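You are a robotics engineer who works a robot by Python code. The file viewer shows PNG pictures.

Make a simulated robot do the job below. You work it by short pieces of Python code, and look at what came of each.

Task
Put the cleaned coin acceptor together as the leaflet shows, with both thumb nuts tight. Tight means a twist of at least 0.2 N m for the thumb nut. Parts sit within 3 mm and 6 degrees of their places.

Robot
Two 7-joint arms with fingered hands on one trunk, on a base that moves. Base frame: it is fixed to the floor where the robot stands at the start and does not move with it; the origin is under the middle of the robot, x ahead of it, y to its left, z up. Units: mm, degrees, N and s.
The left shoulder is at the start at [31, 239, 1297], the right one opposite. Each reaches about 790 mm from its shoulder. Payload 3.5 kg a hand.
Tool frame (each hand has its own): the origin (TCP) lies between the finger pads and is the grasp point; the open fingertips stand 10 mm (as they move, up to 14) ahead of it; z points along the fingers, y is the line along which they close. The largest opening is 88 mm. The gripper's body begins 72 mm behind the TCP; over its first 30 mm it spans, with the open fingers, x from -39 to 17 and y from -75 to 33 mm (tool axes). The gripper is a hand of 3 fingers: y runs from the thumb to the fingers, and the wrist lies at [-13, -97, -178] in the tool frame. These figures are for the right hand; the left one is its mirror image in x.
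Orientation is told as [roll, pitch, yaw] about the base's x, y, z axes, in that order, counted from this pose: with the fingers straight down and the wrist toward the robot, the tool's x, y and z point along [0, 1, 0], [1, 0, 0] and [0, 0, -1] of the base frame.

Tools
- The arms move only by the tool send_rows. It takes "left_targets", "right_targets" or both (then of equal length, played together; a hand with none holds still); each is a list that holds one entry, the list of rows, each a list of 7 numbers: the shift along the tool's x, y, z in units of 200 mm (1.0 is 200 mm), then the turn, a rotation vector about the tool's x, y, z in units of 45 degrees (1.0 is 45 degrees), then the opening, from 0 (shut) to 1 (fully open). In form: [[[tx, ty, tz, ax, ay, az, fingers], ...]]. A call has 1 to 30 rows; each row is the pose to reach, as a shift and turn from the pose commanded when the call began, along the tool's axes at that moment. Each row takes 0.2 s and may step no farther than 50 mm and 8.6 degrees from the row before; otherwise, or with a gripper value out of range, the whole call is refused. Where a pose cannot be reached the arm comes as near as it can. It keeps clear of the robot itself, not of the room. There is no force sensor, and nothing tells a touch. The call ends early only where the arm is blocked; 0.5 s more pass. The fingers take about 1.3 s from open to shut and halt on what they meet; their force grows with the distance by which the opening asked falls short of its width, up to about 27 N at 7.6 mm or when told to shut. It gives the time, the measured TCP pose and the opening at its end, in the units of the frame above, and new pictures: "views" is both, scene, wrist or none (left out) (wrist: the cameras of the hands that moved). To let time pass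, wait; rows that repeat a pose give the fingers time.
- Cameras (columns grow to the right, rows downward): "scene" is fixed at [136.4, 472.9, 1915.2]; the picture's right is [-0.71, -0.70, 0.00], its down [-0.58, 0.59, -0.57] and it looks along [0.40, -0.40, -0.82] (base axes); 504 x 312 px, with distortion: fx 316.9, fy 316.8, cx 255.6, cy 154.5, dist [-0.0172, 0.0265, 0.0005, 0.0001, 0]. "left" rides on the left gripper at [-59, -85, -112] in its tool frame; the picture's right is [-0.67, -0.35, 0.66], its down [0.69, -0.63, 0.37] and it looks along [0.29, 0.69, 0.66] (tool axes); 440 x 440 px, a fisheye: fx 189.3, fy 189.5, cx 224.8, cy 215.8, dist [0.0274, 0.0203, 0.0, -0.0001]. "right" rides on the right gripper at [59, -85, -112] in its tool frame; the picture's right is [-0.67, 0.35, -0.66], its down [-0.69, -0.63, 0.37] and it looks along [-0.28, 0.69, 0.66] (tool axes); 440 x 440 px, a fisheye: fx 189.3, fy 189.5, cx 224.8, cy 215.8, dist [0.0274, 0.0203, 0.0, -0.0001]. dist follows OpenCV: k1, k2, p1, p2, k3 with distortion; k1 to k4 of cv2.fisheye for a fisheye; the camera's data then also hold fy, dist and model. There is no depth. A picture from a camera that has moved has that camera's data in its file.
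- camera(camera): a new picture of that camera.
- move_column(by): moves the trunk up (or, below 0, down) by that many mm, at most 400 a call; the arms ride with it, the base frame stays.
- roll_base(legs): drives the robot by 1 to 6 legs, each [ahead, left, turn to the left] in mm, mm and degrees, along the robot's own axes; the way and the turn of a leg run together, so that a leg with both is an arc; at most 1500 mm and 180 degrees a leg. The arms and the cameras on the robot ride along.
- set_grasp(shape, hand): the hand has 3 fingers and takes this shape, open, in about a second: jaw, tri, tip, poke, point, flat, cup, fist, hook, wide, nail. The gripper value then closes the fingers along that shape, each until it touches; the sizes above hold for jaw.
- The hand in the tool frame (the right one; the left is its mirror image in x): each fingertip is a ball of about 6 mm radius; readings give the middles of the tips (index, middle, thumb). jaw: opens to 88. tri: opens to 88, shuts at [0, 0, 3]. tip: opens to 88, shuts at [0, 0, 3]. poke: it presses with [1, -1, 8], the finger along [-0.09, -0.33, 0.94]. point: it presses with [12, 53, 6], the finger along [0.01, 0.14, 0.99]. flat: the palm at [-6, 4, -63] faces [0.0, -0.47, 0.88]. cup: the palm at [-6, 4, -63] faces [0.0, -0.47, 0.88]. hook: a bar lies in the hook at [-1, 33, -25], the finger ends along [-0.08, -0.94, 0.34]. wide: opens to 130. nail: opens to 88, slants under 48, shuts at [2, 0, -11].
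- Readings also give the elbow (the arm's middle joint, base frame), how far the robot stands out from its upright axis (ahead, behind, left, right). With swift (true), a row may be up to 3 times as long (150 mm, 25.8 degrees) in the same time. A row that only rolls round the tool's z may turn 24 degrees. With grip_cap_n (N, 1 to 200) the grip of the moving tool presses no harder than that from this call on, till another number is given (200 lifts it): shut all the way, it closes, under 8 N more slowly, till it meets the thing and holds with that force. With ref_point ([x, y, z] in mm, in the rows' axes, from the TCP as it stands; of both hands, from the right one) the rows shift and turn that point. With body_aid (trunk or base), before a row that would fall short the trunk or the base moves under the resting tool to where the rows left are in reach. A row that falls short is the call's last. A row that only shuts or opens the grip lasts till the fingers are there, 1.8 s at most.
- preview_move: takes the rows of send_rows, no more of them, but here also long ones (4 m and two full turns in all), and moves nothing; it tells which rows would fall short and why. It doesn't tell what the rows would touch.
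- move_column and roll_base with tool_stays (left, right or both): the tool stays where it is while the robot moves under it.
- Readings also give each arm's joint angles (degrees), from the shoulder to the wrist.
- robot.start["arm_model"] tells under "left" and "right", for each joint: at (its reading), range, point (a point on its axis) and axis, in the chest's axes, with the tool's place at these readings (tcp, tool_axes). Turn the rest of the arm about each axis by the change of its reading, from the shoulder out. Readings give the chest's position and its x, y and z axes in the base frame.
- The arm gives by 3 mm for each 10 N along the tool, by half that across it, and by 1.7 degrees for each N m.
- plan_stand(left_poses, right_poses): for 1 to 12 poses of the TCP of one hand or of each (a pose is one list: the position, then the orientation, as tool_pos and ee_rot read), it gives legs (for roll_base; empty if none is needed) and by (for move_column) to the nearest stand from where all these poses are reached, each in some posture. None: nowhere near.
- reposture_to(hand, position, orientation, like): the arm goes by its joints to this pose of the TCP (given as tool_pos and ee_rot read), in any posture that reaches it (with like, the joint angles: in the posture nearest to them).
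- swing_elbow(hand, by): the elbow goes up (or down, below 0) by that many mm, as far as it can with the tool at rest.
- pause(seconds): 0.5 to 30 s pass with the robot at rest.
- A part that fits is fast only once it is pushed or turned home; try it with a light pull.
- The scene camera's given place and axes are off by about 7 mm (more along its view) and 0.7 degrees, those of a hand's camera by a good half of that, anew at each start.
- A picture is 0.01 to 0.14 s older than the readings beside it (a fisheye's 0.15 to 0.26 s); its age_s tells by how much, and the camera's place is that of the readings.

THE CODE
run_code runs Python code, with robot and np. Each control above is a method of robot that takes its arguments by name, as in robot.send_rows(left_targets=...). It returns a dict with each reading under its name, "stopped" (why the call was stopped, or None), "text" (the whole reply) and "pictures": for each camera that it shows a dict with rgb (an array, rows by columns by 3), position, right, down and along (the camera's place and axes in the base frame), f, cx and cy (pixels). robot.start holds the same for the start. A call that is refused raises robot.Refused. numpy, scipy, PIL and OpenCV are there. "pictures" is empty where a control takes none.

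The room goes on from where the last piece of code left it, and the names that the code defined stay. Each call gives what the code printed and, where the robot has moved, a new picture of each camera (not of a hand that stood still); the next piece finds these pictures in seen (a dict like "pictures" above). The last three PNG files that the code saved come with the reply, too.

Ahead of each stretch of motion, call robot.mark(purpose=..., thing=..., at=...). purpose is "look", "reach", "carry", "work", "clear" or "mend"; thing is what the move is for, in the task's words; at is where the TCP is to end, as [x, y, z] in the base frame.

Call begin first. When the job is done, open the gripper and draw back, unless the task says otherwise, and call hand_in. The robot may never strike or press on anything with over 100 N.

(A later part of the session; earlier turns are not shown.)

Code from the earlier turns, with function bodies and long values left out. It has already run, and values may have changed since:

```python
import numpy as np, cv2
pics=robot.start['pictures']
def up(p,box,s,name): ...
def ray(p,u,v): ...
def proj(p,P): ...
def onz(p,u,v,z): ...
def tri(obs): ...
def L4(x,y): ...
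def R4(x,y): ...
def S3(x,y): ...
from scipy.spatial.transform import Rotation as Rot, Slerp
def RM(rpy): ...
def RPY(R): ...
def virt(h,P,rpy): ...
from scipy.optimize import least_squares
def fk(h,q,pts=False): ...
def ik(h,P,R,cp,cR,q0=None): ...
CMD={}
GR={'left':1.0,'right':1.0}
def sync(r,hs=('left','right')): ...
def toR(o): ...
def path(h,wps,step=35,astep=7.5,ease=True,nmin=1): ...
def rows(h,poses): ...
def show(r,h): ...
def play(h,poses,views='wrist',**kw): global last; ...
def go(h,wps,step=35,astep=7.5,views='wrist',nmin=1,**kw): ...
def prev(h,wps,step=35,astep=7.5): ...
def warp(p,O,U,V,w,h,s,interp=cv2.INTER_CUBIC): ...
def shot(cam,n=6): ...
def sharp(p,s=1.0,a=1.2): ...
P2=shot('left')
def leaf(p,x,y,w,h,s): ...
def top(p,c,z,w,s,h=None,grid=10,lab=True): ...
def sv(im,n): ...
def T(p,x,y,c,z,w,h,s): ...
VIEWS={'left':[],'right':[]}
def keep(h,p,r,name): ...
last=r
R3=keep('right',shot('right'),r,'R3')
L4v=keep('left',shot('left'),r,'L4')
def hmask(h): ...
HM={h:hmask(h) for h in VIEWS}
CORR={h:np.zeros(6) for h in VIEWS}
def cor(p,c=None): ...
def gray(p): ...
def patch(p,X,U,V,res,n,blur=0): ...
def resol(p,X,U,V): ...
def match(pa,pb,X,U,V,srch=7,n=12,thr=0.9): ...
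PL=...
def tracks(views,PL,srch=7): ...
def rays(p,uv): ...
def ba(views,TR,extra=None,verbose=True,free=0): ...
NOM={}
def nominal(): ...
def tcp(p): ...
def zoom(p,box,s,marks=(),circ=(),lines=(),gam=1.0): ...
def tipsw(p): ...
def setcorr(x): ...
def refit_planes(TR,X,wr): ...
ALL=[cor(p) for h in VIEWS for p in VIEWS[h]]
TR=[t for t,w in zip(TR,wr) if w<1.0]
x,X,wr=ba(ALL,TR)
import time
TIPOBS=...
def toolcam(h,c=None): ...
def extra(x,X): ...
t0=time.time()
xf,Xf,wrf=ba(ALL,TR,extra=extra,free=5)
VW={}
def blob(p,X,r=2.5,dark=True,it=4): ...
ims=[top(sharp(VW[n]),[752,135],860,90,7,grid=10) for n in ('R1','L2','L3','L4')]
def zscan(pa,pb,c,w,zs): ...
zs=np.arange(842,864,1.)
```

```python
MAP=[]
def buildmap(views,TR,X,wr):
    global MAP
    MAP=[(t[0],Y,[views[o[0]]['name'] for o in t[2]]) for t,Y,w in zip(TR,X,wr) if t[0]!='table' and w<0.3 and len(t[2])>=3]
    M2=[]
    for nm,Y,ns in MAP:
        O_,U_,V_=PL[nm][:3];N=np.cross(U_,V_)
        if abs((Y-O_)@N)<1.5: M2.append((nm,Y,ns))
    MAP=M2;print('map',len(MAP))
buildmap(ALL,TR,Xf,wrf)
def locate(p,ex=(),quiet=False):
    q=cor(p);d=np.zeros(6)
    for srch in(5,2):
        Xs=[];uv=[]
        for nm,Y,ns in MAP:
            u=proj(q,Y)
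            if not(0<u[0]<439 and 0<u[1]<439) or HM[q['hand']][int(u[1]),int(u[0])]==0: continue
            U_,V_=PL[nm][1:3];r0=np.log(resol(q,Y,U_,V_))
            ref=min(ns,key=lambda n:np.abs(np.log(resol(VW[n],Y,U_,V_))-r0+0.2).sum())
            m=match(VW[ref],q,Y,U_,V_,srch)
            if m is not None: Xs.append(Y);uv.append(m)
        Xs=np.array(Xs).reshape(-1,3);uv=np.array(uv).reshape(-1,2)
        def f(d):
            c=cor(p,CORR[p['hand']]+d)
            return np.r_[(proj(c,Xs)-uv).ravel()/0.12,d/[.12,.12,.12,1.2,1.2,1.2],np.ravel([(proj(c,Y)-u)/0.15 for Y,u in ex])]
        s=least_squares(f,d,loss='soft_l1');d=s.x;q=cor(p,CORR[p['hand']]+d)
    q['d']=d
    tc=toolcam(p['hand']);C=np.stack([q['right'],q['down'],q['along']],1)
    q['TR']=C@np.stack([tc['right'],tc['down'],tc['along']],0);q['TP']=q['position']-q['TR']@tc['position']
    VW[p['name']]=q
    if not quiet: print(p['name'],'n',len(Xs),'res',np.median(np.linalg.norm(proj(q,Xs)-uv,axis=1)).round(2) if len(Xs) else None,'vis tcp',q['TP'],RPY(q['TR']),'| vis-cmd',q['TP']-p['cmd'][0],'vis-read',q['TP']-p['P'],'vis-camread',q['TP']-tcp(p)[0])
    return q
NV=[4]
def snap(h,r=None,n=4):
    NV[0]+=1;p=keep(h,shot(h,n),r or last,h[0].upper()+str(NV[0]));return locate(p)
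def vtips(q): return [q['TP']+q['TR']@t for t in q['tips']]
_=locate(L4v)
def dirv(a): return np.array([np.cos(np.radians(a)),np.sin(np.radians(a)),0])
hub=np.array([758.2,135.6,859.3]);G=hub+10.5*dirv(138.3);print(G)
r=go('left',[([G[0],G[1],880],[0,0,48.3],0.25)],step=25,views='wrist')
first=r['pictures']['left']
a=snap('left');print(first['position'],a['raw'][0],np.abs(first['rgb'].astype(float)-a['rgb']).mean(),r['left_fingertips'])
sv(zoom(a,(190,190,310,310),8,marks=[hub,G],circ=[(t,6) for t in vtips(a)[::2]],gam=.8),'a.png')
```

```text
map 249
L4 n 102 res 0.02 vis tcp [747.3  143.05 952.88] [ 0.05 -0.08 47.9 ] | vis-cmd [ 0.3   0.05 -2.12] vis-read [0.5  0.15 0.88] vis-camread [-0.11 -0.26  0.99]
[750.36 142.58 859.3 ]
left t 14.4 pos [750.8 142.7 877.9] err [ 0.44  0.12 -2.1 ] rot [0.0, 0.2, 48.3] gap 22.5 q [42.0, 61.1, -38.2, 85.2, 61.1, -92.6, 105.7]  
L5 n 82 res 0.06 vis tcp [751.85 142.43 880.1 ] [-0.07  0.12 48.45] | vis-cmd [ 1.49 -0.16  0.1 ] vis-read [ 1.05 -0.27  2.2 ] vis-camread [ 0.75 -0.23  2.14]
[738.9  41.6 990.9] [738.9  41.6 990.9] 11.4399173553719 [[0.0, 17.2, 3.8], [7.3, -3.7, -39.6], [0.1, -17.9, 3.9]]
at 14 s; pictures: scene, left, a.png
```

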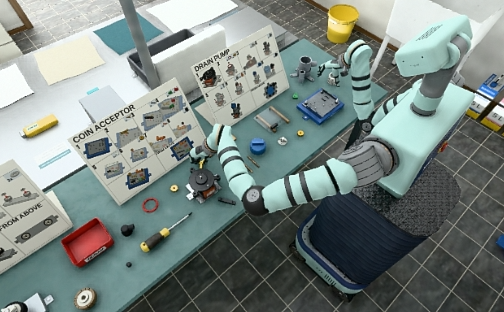

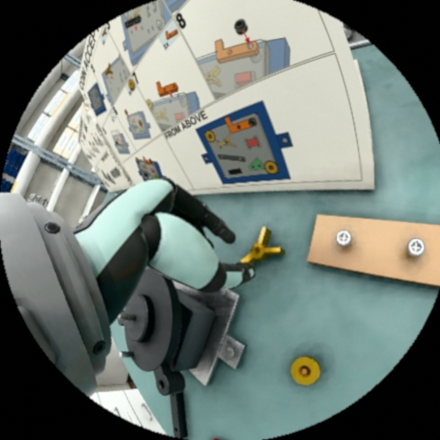

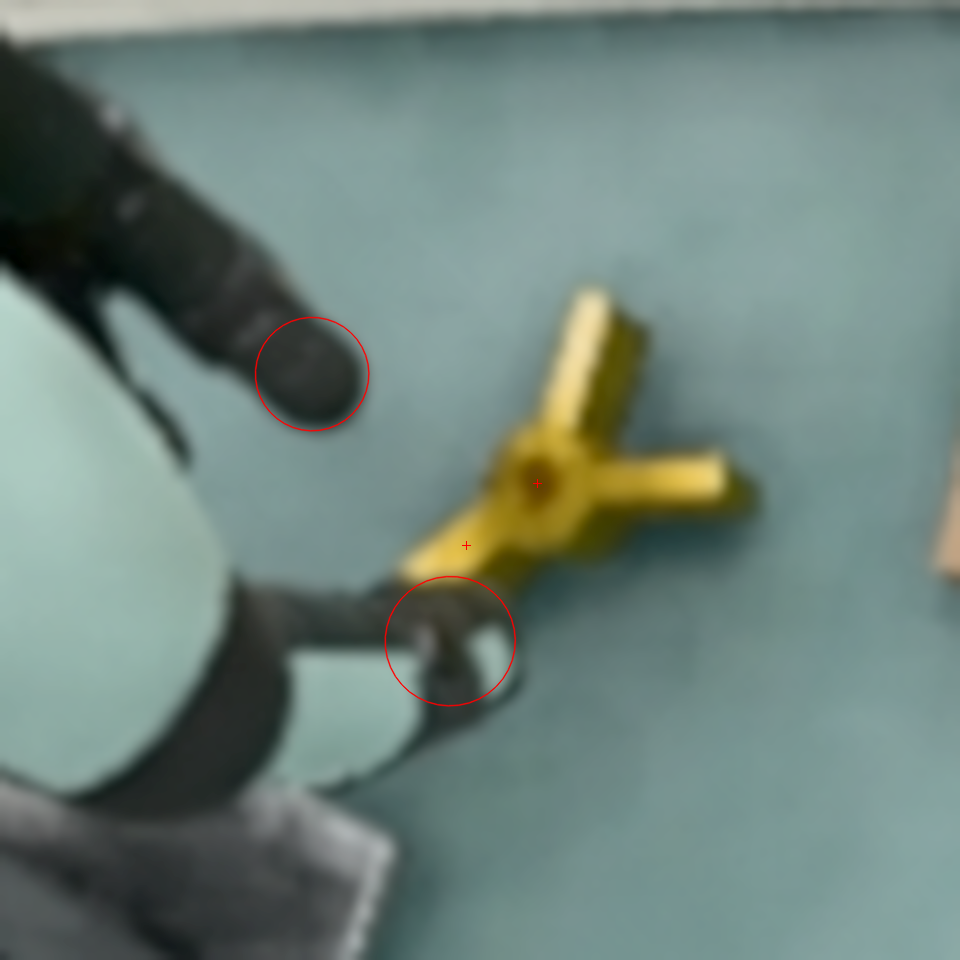

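```python
f=keep('left',first,r,'Lfirst');locate(f);VIEWS['left'].pop()
b=snap('left');print(b['age_s'],first['age_s'],first['rgb'].mean(),b['rgb'].mean(),a['rgb'].mean())
r=robot.pause(seconds=0.5);last=r;show(r,'left');print(r['left_fingertips'])
c=snap('left');print(c['raw'][0])
```

```text
Lfirst n 82 res 0.06 vis tcp [751.85 142.43 880.11] [-0.07  0.12 48.45] | vis-cmd [ 1.49 -0.16  0.11] vis-read [ 1.05 -0.27  2.21] vis-camread [ 0.74 -0.23  2.14]
L6 n 82 res 0.05 vis tcp [751.85 142.43 880.1 ] [-0.07  0.12 48.45] | vis-cmd [ 1.49 -0.16  0.1 ] vis-read [ 1.05 -0.27  2.2 ] vis-camread [ 0.75 -0.23  2.14]
0.196 0.196 101.14216253443526 111.2904958677686 112.51692493112948
left t 14.9 pos [750.7 142.8 878.1] err [ 0.34  0.22 -1.9 ] rot [0.0, 0.2, 48.3] gap 22.5 q [42.0, 61.1, -38.2, 85.2, 61.1, -92.6, 105.7]  
[[0.0, 17.2, 3.8], [7.3, -3.7, -39.6], [0.1, -17.9, 3.9]]
L7 n 80 res 0.07 vis tcp [751.13 142.09 878.81] [-0.03  0.13 48.37] | vis-cmd [ 0.77 -0.49 -1.19] vis-read [ 0.43 -0.71  0.71] vis-camread [ 0.08 -0.67  0.63]
[738.8  41.7 991.1]
at 15 s; pictures: scene
```

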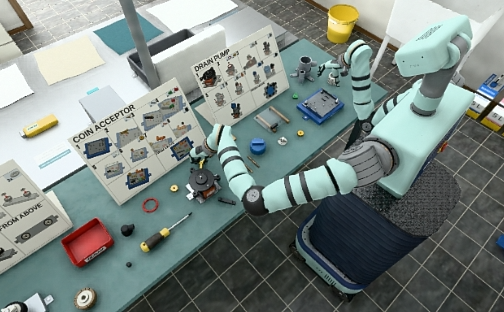

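```python
def settle(t=0.5):
    global last
    last=robot.pause(seconds=t);return last
def grip(h,g,cap=None,n=1,views=None):
    kw={} if cap is None else dict(grip_cap_n=cap)
    r=play(h,[(CMD[h][0],CMD[h][1],g)]*n,views,**kw);print('   tips',r[h+'_fingertips']);return r
r=go('left',[([749.7,143.0,860.7],None,0.25)],step=8,views=None)
r=grip('left',0.0,cap=15)
a=snap('left')
sv(zoom(a,(190,190,310,310),8,marks=[hub,G],circ=[(t,6) for t in vtips(a)[::2]],gam=.8),'a.png')
```

```text
left t 15.9 pos [749.4 142.4 859. ] err [-0.3 -0.6 -1.7] rot [-0.3, 0.2, 48.4] gap 22.5 q [40.9, 59.7, -39.0, 83.4, 58.4, -89.8, 105.2]  
left t 16.6 pos [750.  143.5 861.6] err [0.3 0.5 0.9] rot [-0.3, -0.1, 48.4] gap 7.1 q [41.0, 59.7, -39.0, 83.4, 58.2, -89.8, 105.2]  
   tips [[0.2, 11.3, 4.1], [7.3, -3.7, -39.6], [-0.4, -10.4, 3.0]]
L8 n 66 res 0.07 vis tcp [750.83 143.37 860.76] [-0.07 -0.14 48.44] | vis-cmd [1.13 0.37 0.06] vis-read [ 0.83 -0.13 -0.84] vis-camread [ 0.04 -0.97 -0.56]
at 17 s; pictures: scene, left, a.png
```

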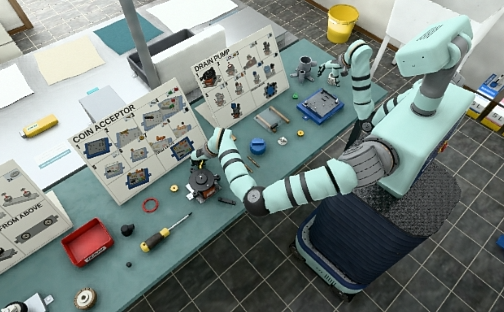

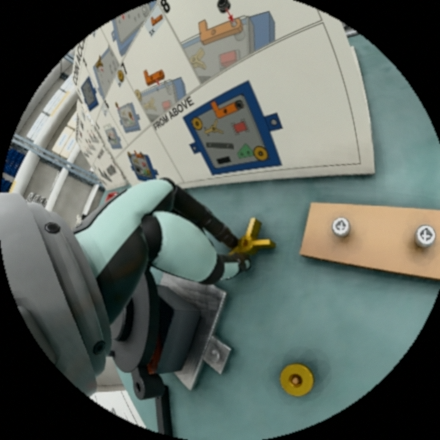

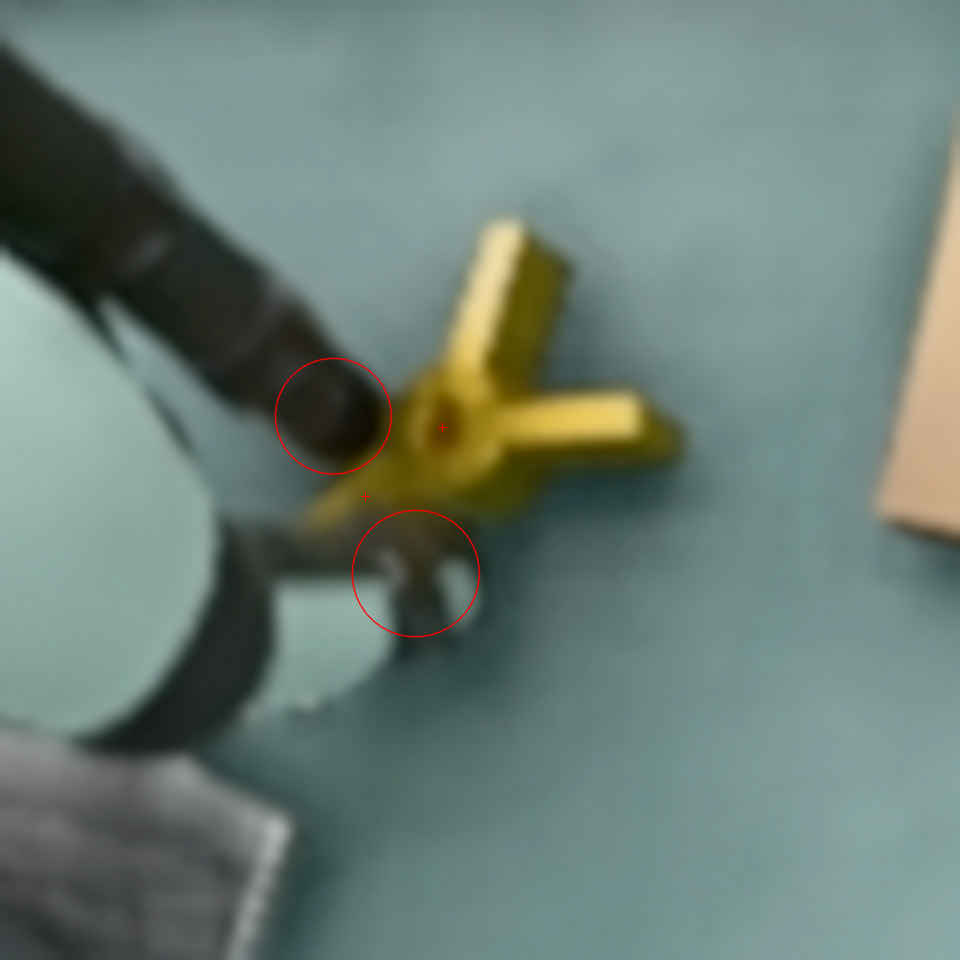

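```python
r=settle();show(r,'left');print(r['left_fingertips'])
a=snap('left');gA=a
sv(zoom(a,(190,190,310,310),8,marks=[hub,G],circ=[(t,6) for t in vtips(a)[::2]],gam=.8),'a.png')
sv(top(a,[755,135],859.3,70,12,grid=10),'b.png')
```

```text
left t 17.4 pos [749.6 143.5 861.3] err [-0.1  0.5  0.6] rot [-0.3, 0.0, 48.4] gap 0.0 q [41.0, 59.7, -39.0, 83.4, 58.3, -89.8, 105.2]  
[[-1.5, 6.1, 5.0], [7.1, -2.3, -42.1], [0.4, -6.3, 1.6]]
L9 n 65 res 0.07 vis tcp [750.84 143.2  860.66] [-0.07 -0.07 48.44] | vis-cmd [ 1.14  0.2  -0.04] vis-read [ 1.24 -0.3  -0.64] vis-camread [ 0.38 -1.22 -0.15]
at 17 s; pictures: scene, a.png, b.png
```

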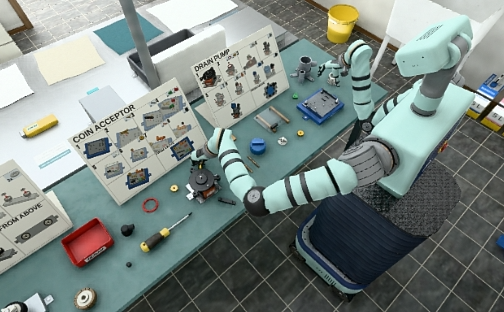

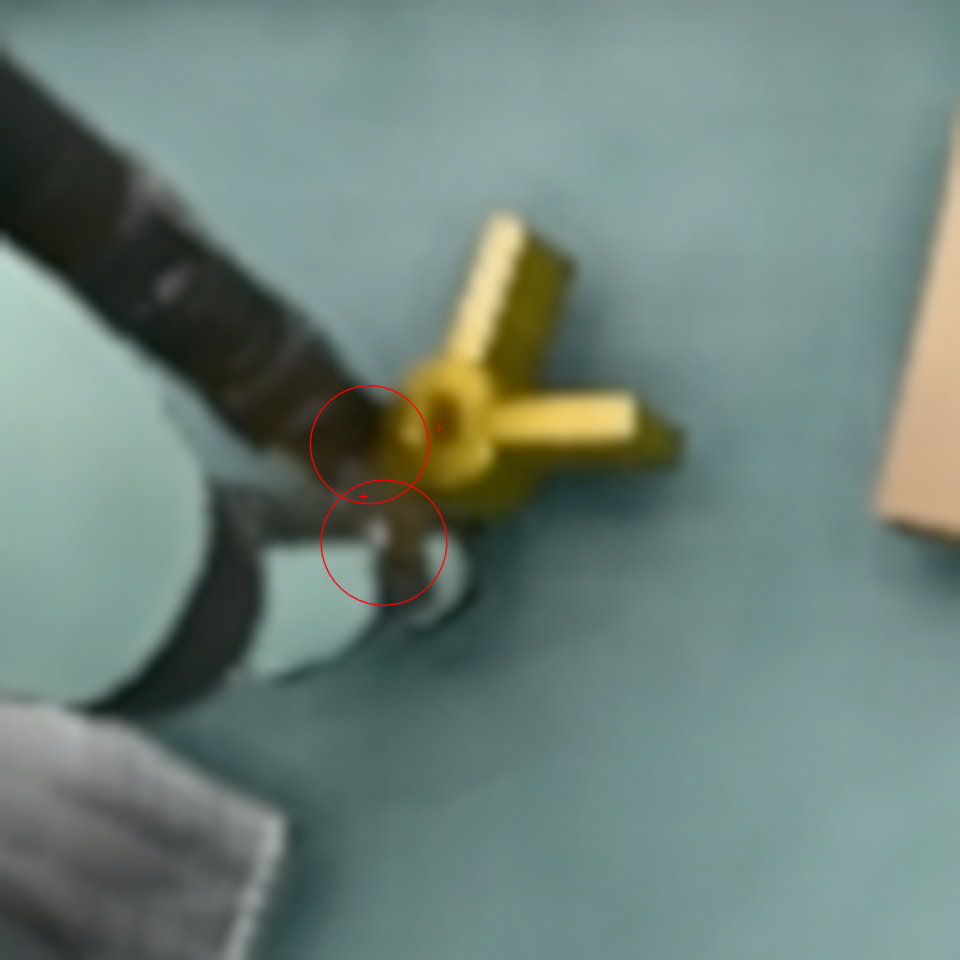

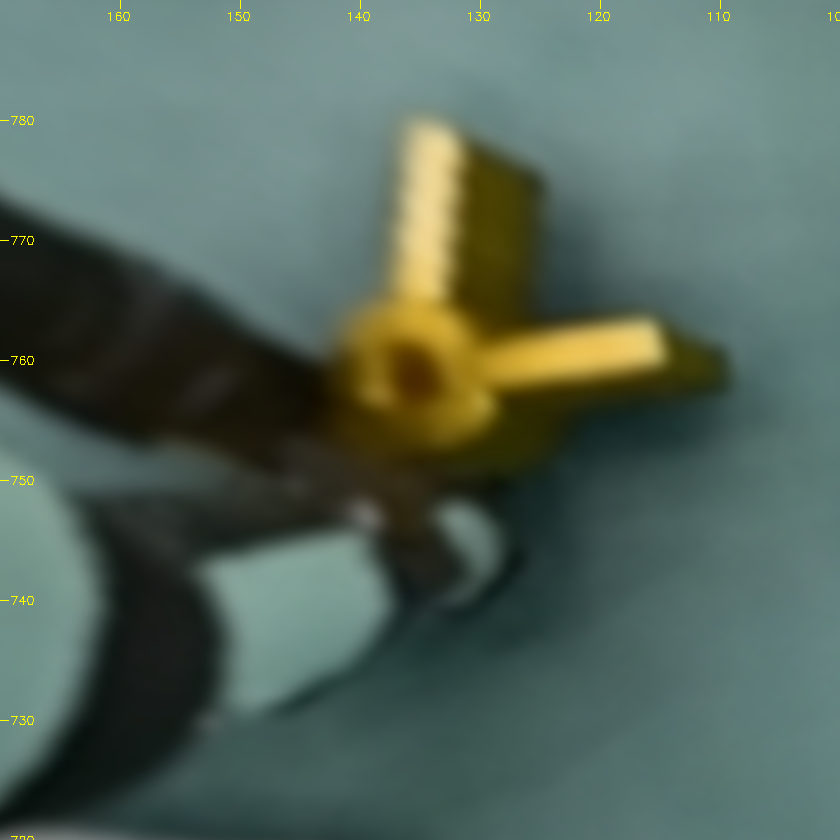

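```python
robot.mark(purpose='carry',thing='coin cradle (brass fork)',at=[636,-412,890])
r=go('left',[(CMD['left'][0]+[0,0,12],None,0.0)],step=6,views=None);r=settle();show(r,'left');print(r['left_fingertips'])
a=snap('left')
sv(np.hstack([zoom(q,(200,205,290,295),8,circ=[(t,6) for t in vtips(q)[::2]],gam=.7) for q in (gA,a)]),'a.png')
```

```text
left t 18.2 pos [749.6 141.3 870.8] err [-0.1 -1.7 -1.9] rot [-0.1, 0.1, 48.3] gap 0.0 q [41.2, 60.6, -38.3, 84.9, 60.0, -91.8, 105.7]  
left t 18.8 pos [750.  141.6 870.7] err [ 0.3 -1.4 -2. ] rot [-0.1, 0.2, 48.3] gap 0.0 q [41.3, 60.6, -38.3, 84.8, 60.0, -91.7, 105.6]  
[[-0.8, 6.0, 4.3], [6.2, -1.6, -48.7], [0.4, -6.3, 1.6]]
L10 n 75 res 0.07 vis tcp [750.13 142.14 871.07] [-0.03  0.13 48.37] | vis-cmd [ 0.43 -0.86 -1.63] vis-read [0.13 0.54 0.37] vis-camread [0.19 0.86 0.52]
at 19 s; pictures: scene, left, a.png
```

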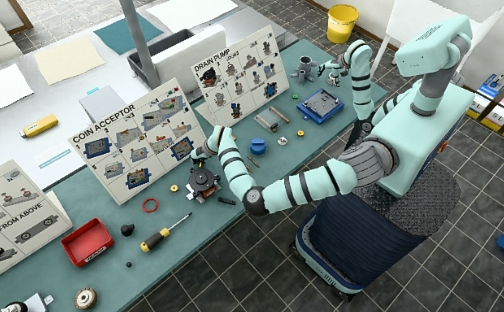

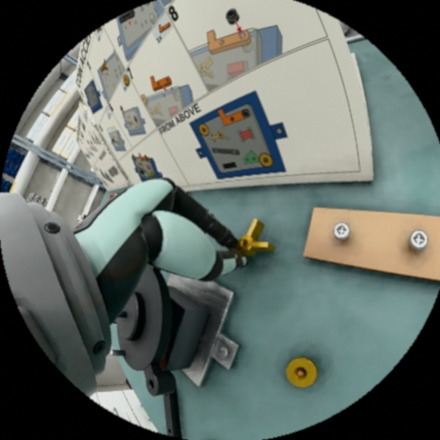

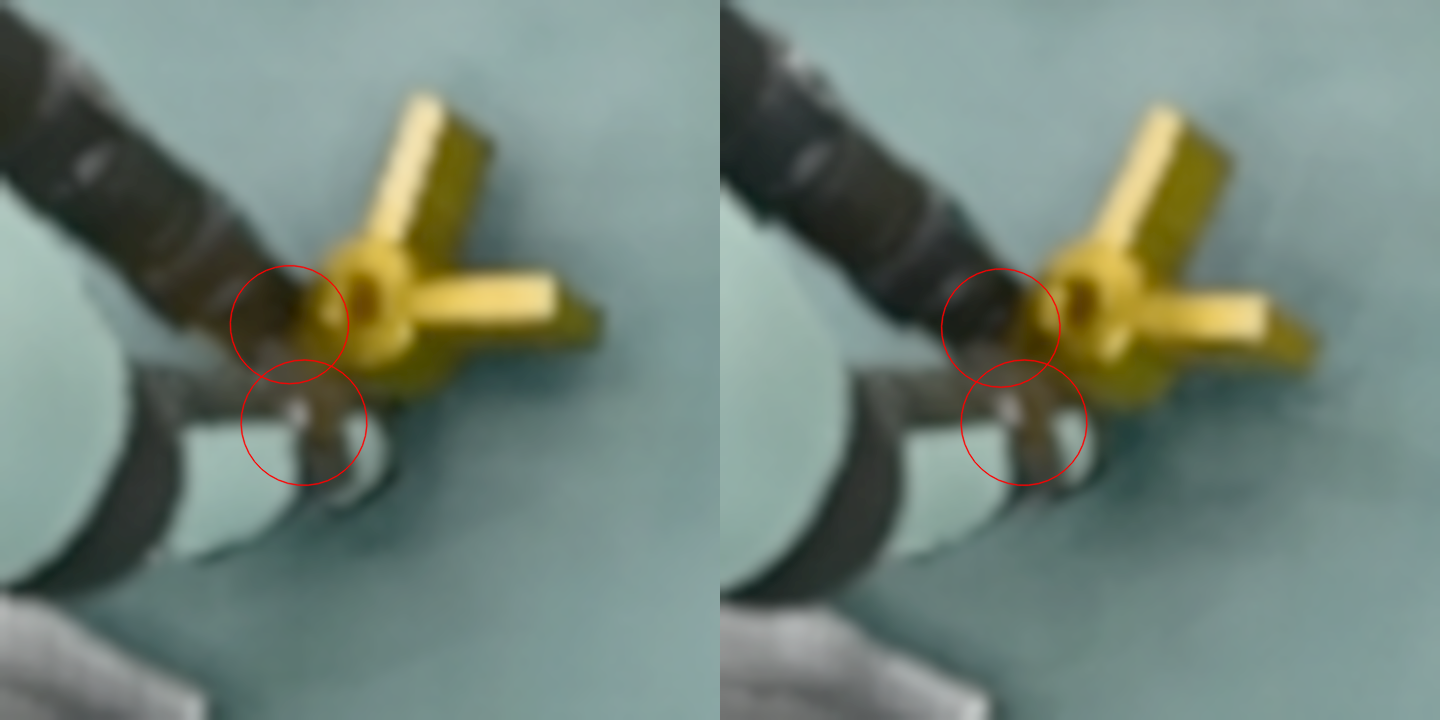

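```python
gB=a
sv(np.hstack([top(sharp(VW[n]),[700,-540],850,260,2.7,h=300,grid=20) for n in('R1','R2')]),'a.png')
sv(np.hstack([top(sharp(VW[n]),[612,-442],872,190,3.9,h=170,grid=20) for n in('R2','R3')]),'b.png')
cp=np.array(last['chest position']);cR=np.array(last['chest axes']).T
def yawrange(h,P,y0=0,lim=200,q0=None):
    res={}
    for sg in(-1,1):
        q=last[h+'_joint angles'] if q0 is None else q0;o=[]
        for yaw in range(y0,sg*lim,sg*10):
            q,e=ik(h,P,RM([0,0,yaw]),cp,cR,q)
            if e<2:o.append(yaw)
        res[sg]=o
    return sorted(set(res[-1]+res[1]))
for h in('right','left'):
    for n,P in dict(green=[738,-410,862],greenup=[738,-410,920],place=[578,-465,885],placeup=[578,-465,930]).items(): print(h,n,yawrange(h,P))
sync(last,['right'])
prev('right',[([690,-570,985],[0,0,35])])
prev('left',[([750,140,975],None),([700,-150,985],[0,0,25]),([636,-412,930],[0,0,6])],step=40)
```

```text
right green [-110, -100, -90, -80, -70, -60, -50, -40, -30, -20, -10, 0, 10, 20, 30, 40, 50, 60, 70, 80, 90, 100, 110, 120, 130]
right greenup [-120, -100, -90, -80, -70, -60, -50, -40, -30, -20, -10, 0, 10, 20, 30, 40, 50, 60, 70, 80, 90, 100, 110, 120, 130, 140]
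right place [-80, -70, -60, -50, -40, -30, -20, -10, 0, 10, 20, 30, 40, 50, 60, 70, 80, 90, 100, 110, 120, 130, 140, 150, 160, 170, 180, 190]
right placeup [-70, -60, -50, -40, -30, -20, -10, 0, 10, 20, 30, 40, 50, 60, 70, 80, 90, 100, 110, 120, 130, 140, 150, 160, 170, 180, 190]
left green [-90, -80, -70, -60, -50, -40, -30, -20, -10, 0, 10, 20, 30, 40]
left greenup [-100, -90, -80, -70, -60, -50, -40, -30, -20, -10, 0, 10, 20, 30, 40]
left place [-160, -150, -140, -130, -120, -110, -100, -90, -80, -70, -60, -50, -40, -30, -20, -10, 0, 10, 20, 30, 50]
left placeup [-170, -160, -150, -140, -130, -120, -110, -100, -90, -80, -70, -60, -50, -40, -30, -20, -10, 0, 10, 20, 50]
every row is in reach
right fingertips at the last pose, as now bent (base frame): [[726.0, -539.0, 984.0], [735.0, -550.0, 983.0], [648.0, -600.0, 986.0]]
left hand would fall short: row 17, 18 (row 17: the arm would meet the other arm; short by 35.0 mm and 2.0 degrees; the last pose is in reach with the trunk moved by 50.0 mm; with body_aid the robot looks for a place from which the rows are in reach)
left fingertips at the last pose, as now bent (base frame): [[642.0, -412.0, 925.0], [633.0, -405.0, 978.0], [630.0, -413.0, 927.0]]
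at 19 s; pictures: scene, a.png, b.png
```

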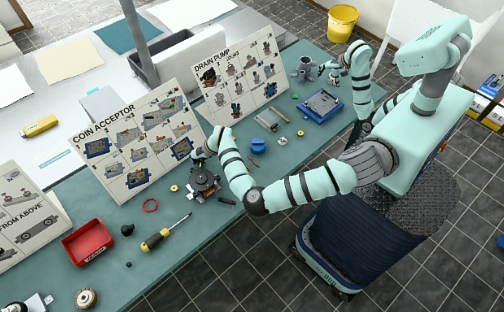

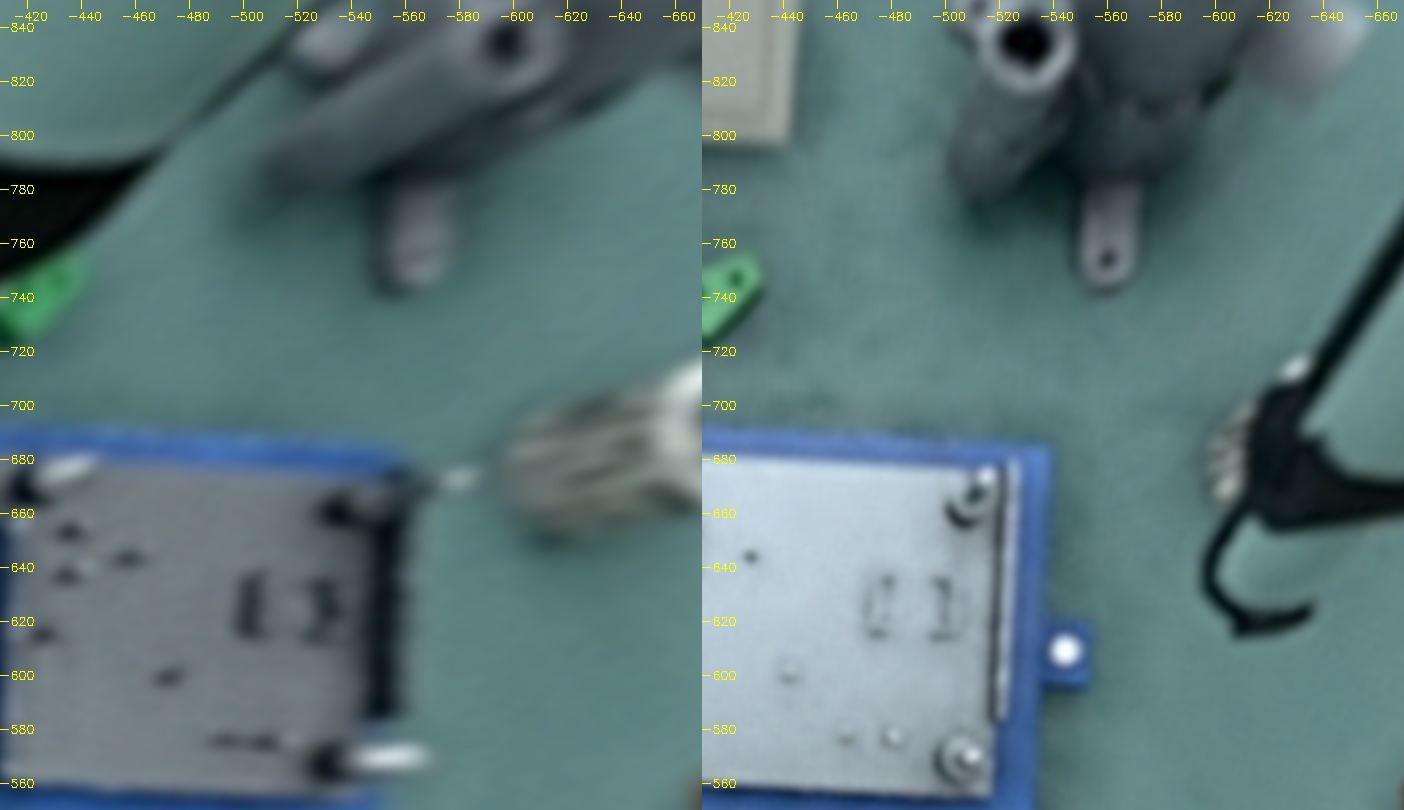

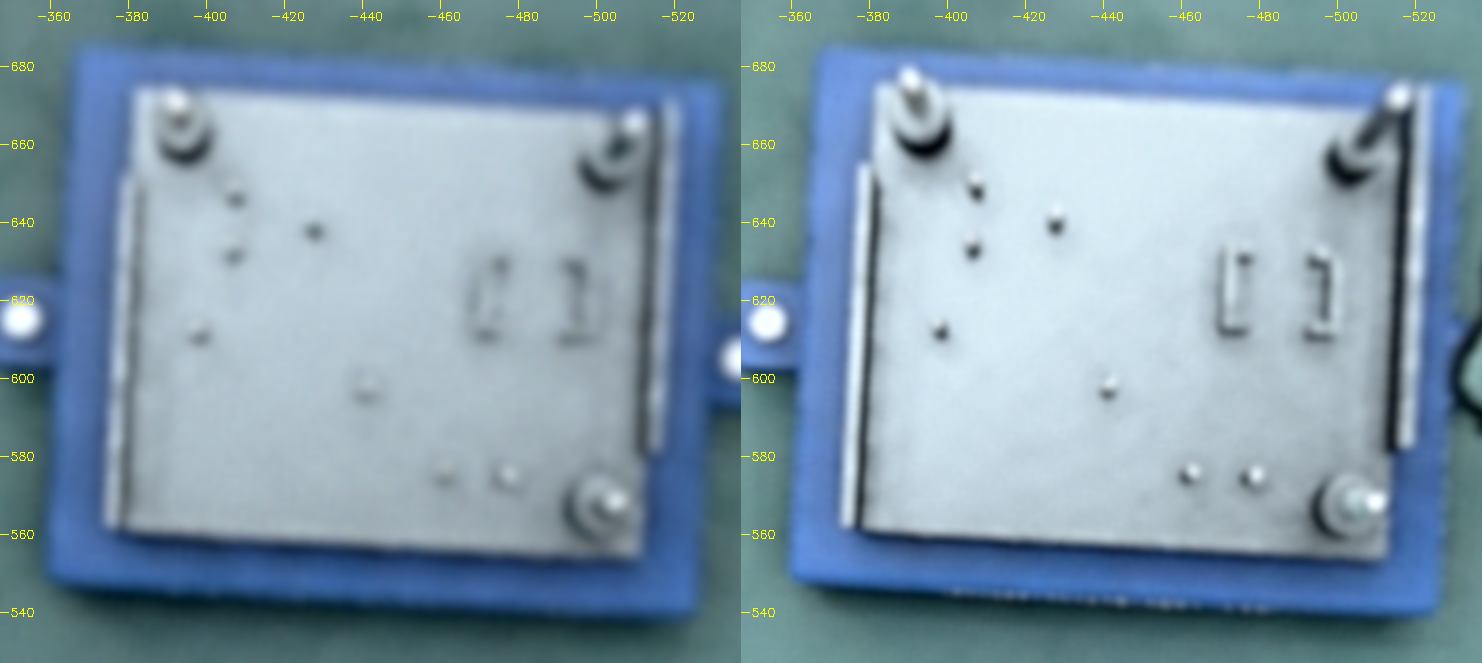

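```python
def both(pl,pr,views=None,**kw):
    global last
    n=max(len(pl),len(pr));pl=pl+[pl[-1]]*(n-len(pl));pr=pr+[pr[-1]]*(n-len(pr))
    for i in range(0,n,30):
        a_,b_=pl[i:i+30],pr[i:i+30];k=dict(kw)
        if views and i+30>=n:k['views']=views
        r=robot.send_rows(left_targets=[rows('left',a_)],right_targets=[rows('right',b_)],**k);last=r
        for h,c in(('left',a_),('right',b_)): CMD[h]=(c[-1][0],c[-1][1]);GR[h]=c[-1][2]
        if r['stopped']:
            print(r['text']);sync(r);return r
    show(r,'left');show(r,'right');return r
r=robot.set_grasp(shape='tip',hand='right');last=r;sync(r,['right'])
pl=path('left',[([750,140,925],None),([742,110,970],[0,0,45]),([700,-150,975],[0,0,25]),([655,-360,955],[0,0,9]),([638,-417,925],[0,0,5])],step=33)
pr=path('right',[([690,-575,980],[0,0,35],0.45)],step=18)
print(len(pl),len(pr))
r=both(pl,pr);r=settle();show(r,'left');show(r,'right');print(r['left_fingertips'],r['left_elbow'],r['right_elbow'])
a=snap('left');b=snap('right')
sv(np.hstack([zoom(q,(200,205,290,295),8,circ=[(t,6) for t in vtips(q)[::2]],gam=.7) for q in (gB,a)]),'a.png')
sv(np.hstack([top(sharp(q),[612,-445],876,190,3.9,h=170,grid=20) for q in(a,b)]),'b.png')
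```

```text
21 8
left t 25.0 pos [ 637.8 -417.2  924.1] err [-0.2 -0.2 -0.9] rot [-0.2, -0.1, 4.9] gap 0.0 q [72.3, 5.1, -66.2, 88.3, 69.7, -124.9, 133.4]  
right t 25.0 pos [ 688.4 -577.8  980.7] err [-1.6 -2.8  0.7] rot [0.1, 0.0, 34.9] gap 38.3 q [34.4, 21.1, 15.9, 108.8, 91.9, -136.8, 29.5]  
left t 25.5 pos [ 637.8 -417.2  924.1] err [-0.2 -0.2 -0.9] rot [-0.2, -0.1, 4.9] gap 0.0 q [72.3, 5.1, -66.2, 88.3, 69.7, -124.9, 133.4]  
right t 25.5 pos [ 688.5 -577.8  980.6] err [-1.5 -2.8  0.6] rot [0.2, 0.0, 34.9] gap 38.3 q [34.4, 21.1, 15.9, 108.8, 91.9, -136.8, 29.5]  
[[-0.8, 6.0, 4.3], [6.2, -1.6, -48.7], [1.0, -6.4, 1.8]] [516.8, -128.9, 1073.1] [409.8, -634.1, 961.5]
L11 n 26 res 0.04 vis tcp [ 638.27 -418.14  923.06] [-0.18 -0.09  4.87] | vis-cmd [ 0.27 -1.14 -1.94] vis-read [ 0.47 -0.94 -1.04] vis-camread [-0.48 -0.58  0.5 ]
R12 n 16 res 0.05 vis tcp [ 690.48 -577.94  980.93] [ 0.13  0.04 35.11] | vis-cmd [ 0.48 -2.94  0.93] vis-read [ 1.98 -0.14  0.33] vis-camread [ 0.04  1.62 -0.51]
at 26 s; pictures: scene, right, left, a.png, b.png
```

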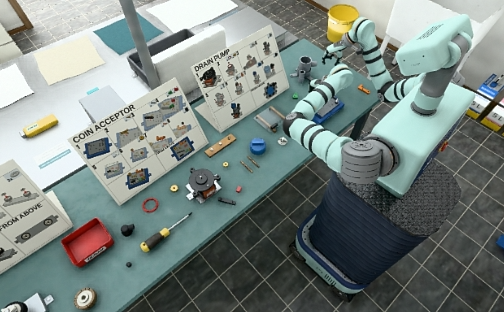

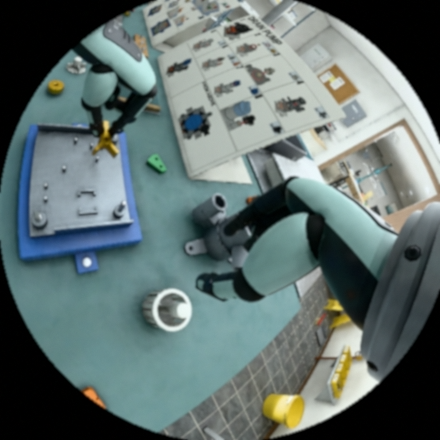

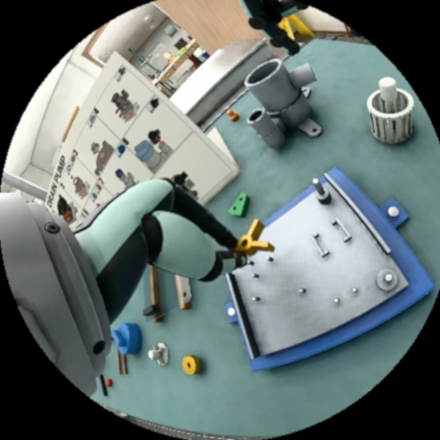

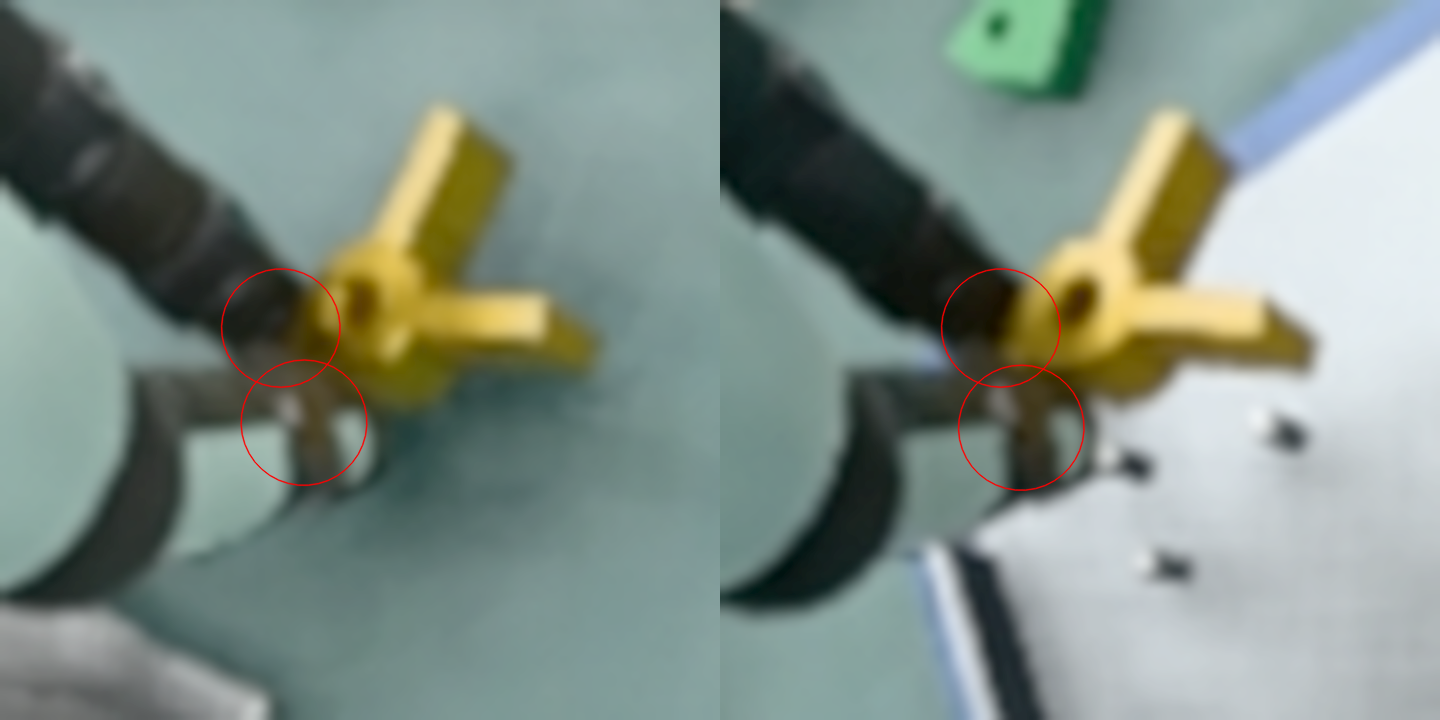

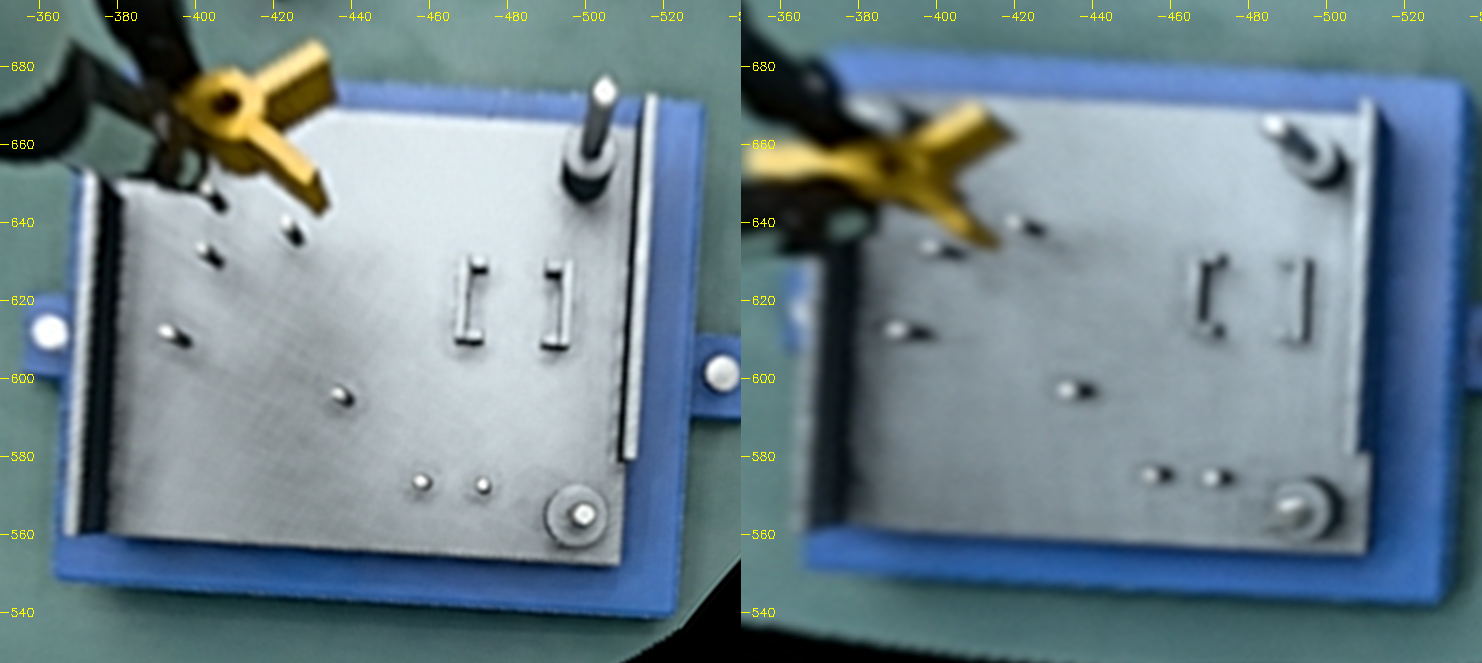

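```python
ZT=848.6
def tabmask(p):
    if 'tm' not in p:
        f=cv2.GaussianBlur(p['rgb'].astype(np.float32),(0,0),0.8)+1;r_,g_,b_=f[...,0],f[...,1],f[...,2]
        m=(g_/r_>1.12)&(g_/r_<1.65)&(b_/g_>0.9)&(b_/g_<1.08)&(g_>70)
        L=np.log(g_);gr=np.hypot(cv2.Sobel(L,cv2.CV_32F,1,0),cv2.Sobel(L,cv2.CV_32F,0,1))/8
        m&=gr<0.022;m&=HM[p['hand']]>0
        p['tm']=cv2.erode(m.astype(np.uint8),np.ones((3,3),np.uint8))
    return p['tm']
def ortho(p,x0,y0,nx,ny):
    G=np.stack(np.broadcast_arrays((x0+np.arange(nx))[None,:],(y0+np.arange(ny))[:,None],ZT),-1).astype(float)
    uv=proj(p,G).astype(np.float32);a=np.log(cv2.remap(gray(p),uv[...,0],uv[...,1],cv2.INTER_CUBIC).clip(1)+1);m=cv2.remap(tabmask(p),uv[...,0],uv[...,1],cv2.INTER_NEAREST).astype(np.float32)
    res=1/np.sqrt(np.abs(np.gradient(uv[...,0],axis=1)*np.gradient(uv[...,1],axis=0)-np.gradient(uv[...,0],axis=0)*np.gradient(uv[...,1],axis=1))+1e-9)
    m*=res<2.4
    nb=lambda s:cv2.GaussianBlur(a*m,(0,0),s)/(cv2.GaussianBlur(m,(0,0),s)+1e-6)
    return (nb(1.6)-nb(4.5))*m,cv2.erode(m,np.ones((7,7),np.uint8))
OX,OY,NX,NY=470,-760,400,1400
def getortho(p):
    return ortho(p,OX,OY,NX,NY)
def tmatch(A,B,i,j,n=12,s=4):
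    a,ma=A;b,mb=B
    if min(i,j)<n+s or i>=NX-n-s or j>=NY-n-s: return None
    if ma[j-n:j+n+1,i-n:i+n+1].min()==0 or mb[j-n-2:j+n+3,i-n-2:i+n+3].min()==0: return None
    c=cv2.matchTemplate(b[j-n-s:j+n+s+1,i-n-s:i+n+s+1],a[j-n:j+n+1,i-n:i+n+1],cv2.TM_CCOEFF_NORMED);v,u=np.unravel_index(c.argmax(),c.shape)
    if c[v,u]<0.75 or min(u,v)==0 or max(u,v)==2*s: return None
    g=np.array([c[v,u+1]-c[v,u-1],c[v+1,u]-c[v-1,u]])/2;hxy=(c[v+1,u+1]+c[v-1,u-1]-c[v+1,u-1]-c[v-1,u+1])/4
    H=np.array([[c[v,u+1]-2*c[v,u]+c[v,u-1],hxy],[hxy,c[v+1,u]-2*c[v,u]+c[v-1,u]]])
    if np.linalg.eigvalsh(-H)[0]<0.03: return None
    return np.array([u-s,v-s])-np.linalg.solve(H,g),c[v,u]
ims=[];OR={}
for n in('R2','R3','L11','R12'):
    OR[n]=getortho(VW[n]);ims.append(np.clip(128+OR[n][0]*OR[n][1]*6000,0,255)[:560].T[::-1,::-1].astype(np.uint8))
sv(np.vstack([np.hstack(ims[:2]),np.hstack(ims[2:])]),'a.png')
for a_,b_ in(('R3','R2'),('R3','L11'),('R3','R12'),('L11','R12')):
    o=[(OX+i,OY+j,*m[0],m[1]) for i in range(20,NX,20) for j in range(20,560,20) for m in [tmatch(OR[a_],OR[b_],i,j)] if m]
    print(a_,b_,len(o));print(np.array(o)[::3])
```

```text
R3 R2 6
[[ 510.   -580.      0.36    0.91    0.89]
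 [ 530.   -580.     -1.52    1.73    0.81]]
R3 L11 2
[[ 730.   -460.     -0.96    0.56    0.96]]
R3 R12 3
[[ 610.   -700.      1.14    0.1     0.84]]
L11 R12 0
[]
at 26 s; pictures: a.png
```

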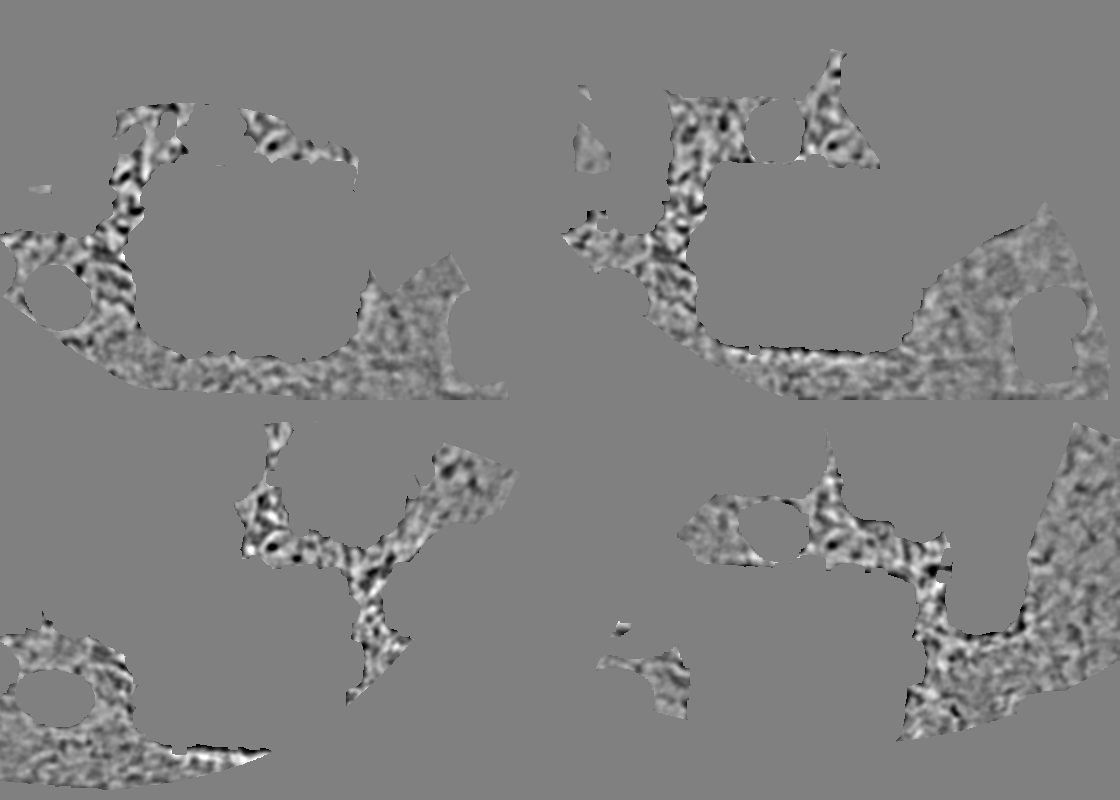

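```python
def grid(im,box,s,step=10):
    im=im.copy();x0,y0,x1,y1=box
    for u in range((x0//step+1)*step,x1,step):
        c=int((u-x0+.5)*s-.5);cv2.line(im,(c,0),(c,8),(255,255,0),1);cv2.putText(im,str(u),(c-12,20),0,0.4,(255,255,0),1)
    for v in range((y0//step+1)*step,y1,step):
        c=int((v-y0+.5)*s-.5);cv2.line(im,(0,c),(8,c),(255,255,0),1);cv2.putText(im,str(v),(10,c+4),0,0.4,(255,255,0),1)
    return im
def zg(p,box,s,**k): return grid(zoom(p,box,s,**k),box,s)
sv(zg(VW['L11'],(215,160,440,380),6),'a.png')
sv(zg(VW['R12'],(10,110,175,285),7),'b.png')
sv(zg(VW['R3'],(35,170,220,355),7),'c.png')
```

```text
at 26 s; pictures: a.png, b.png, c.png
```

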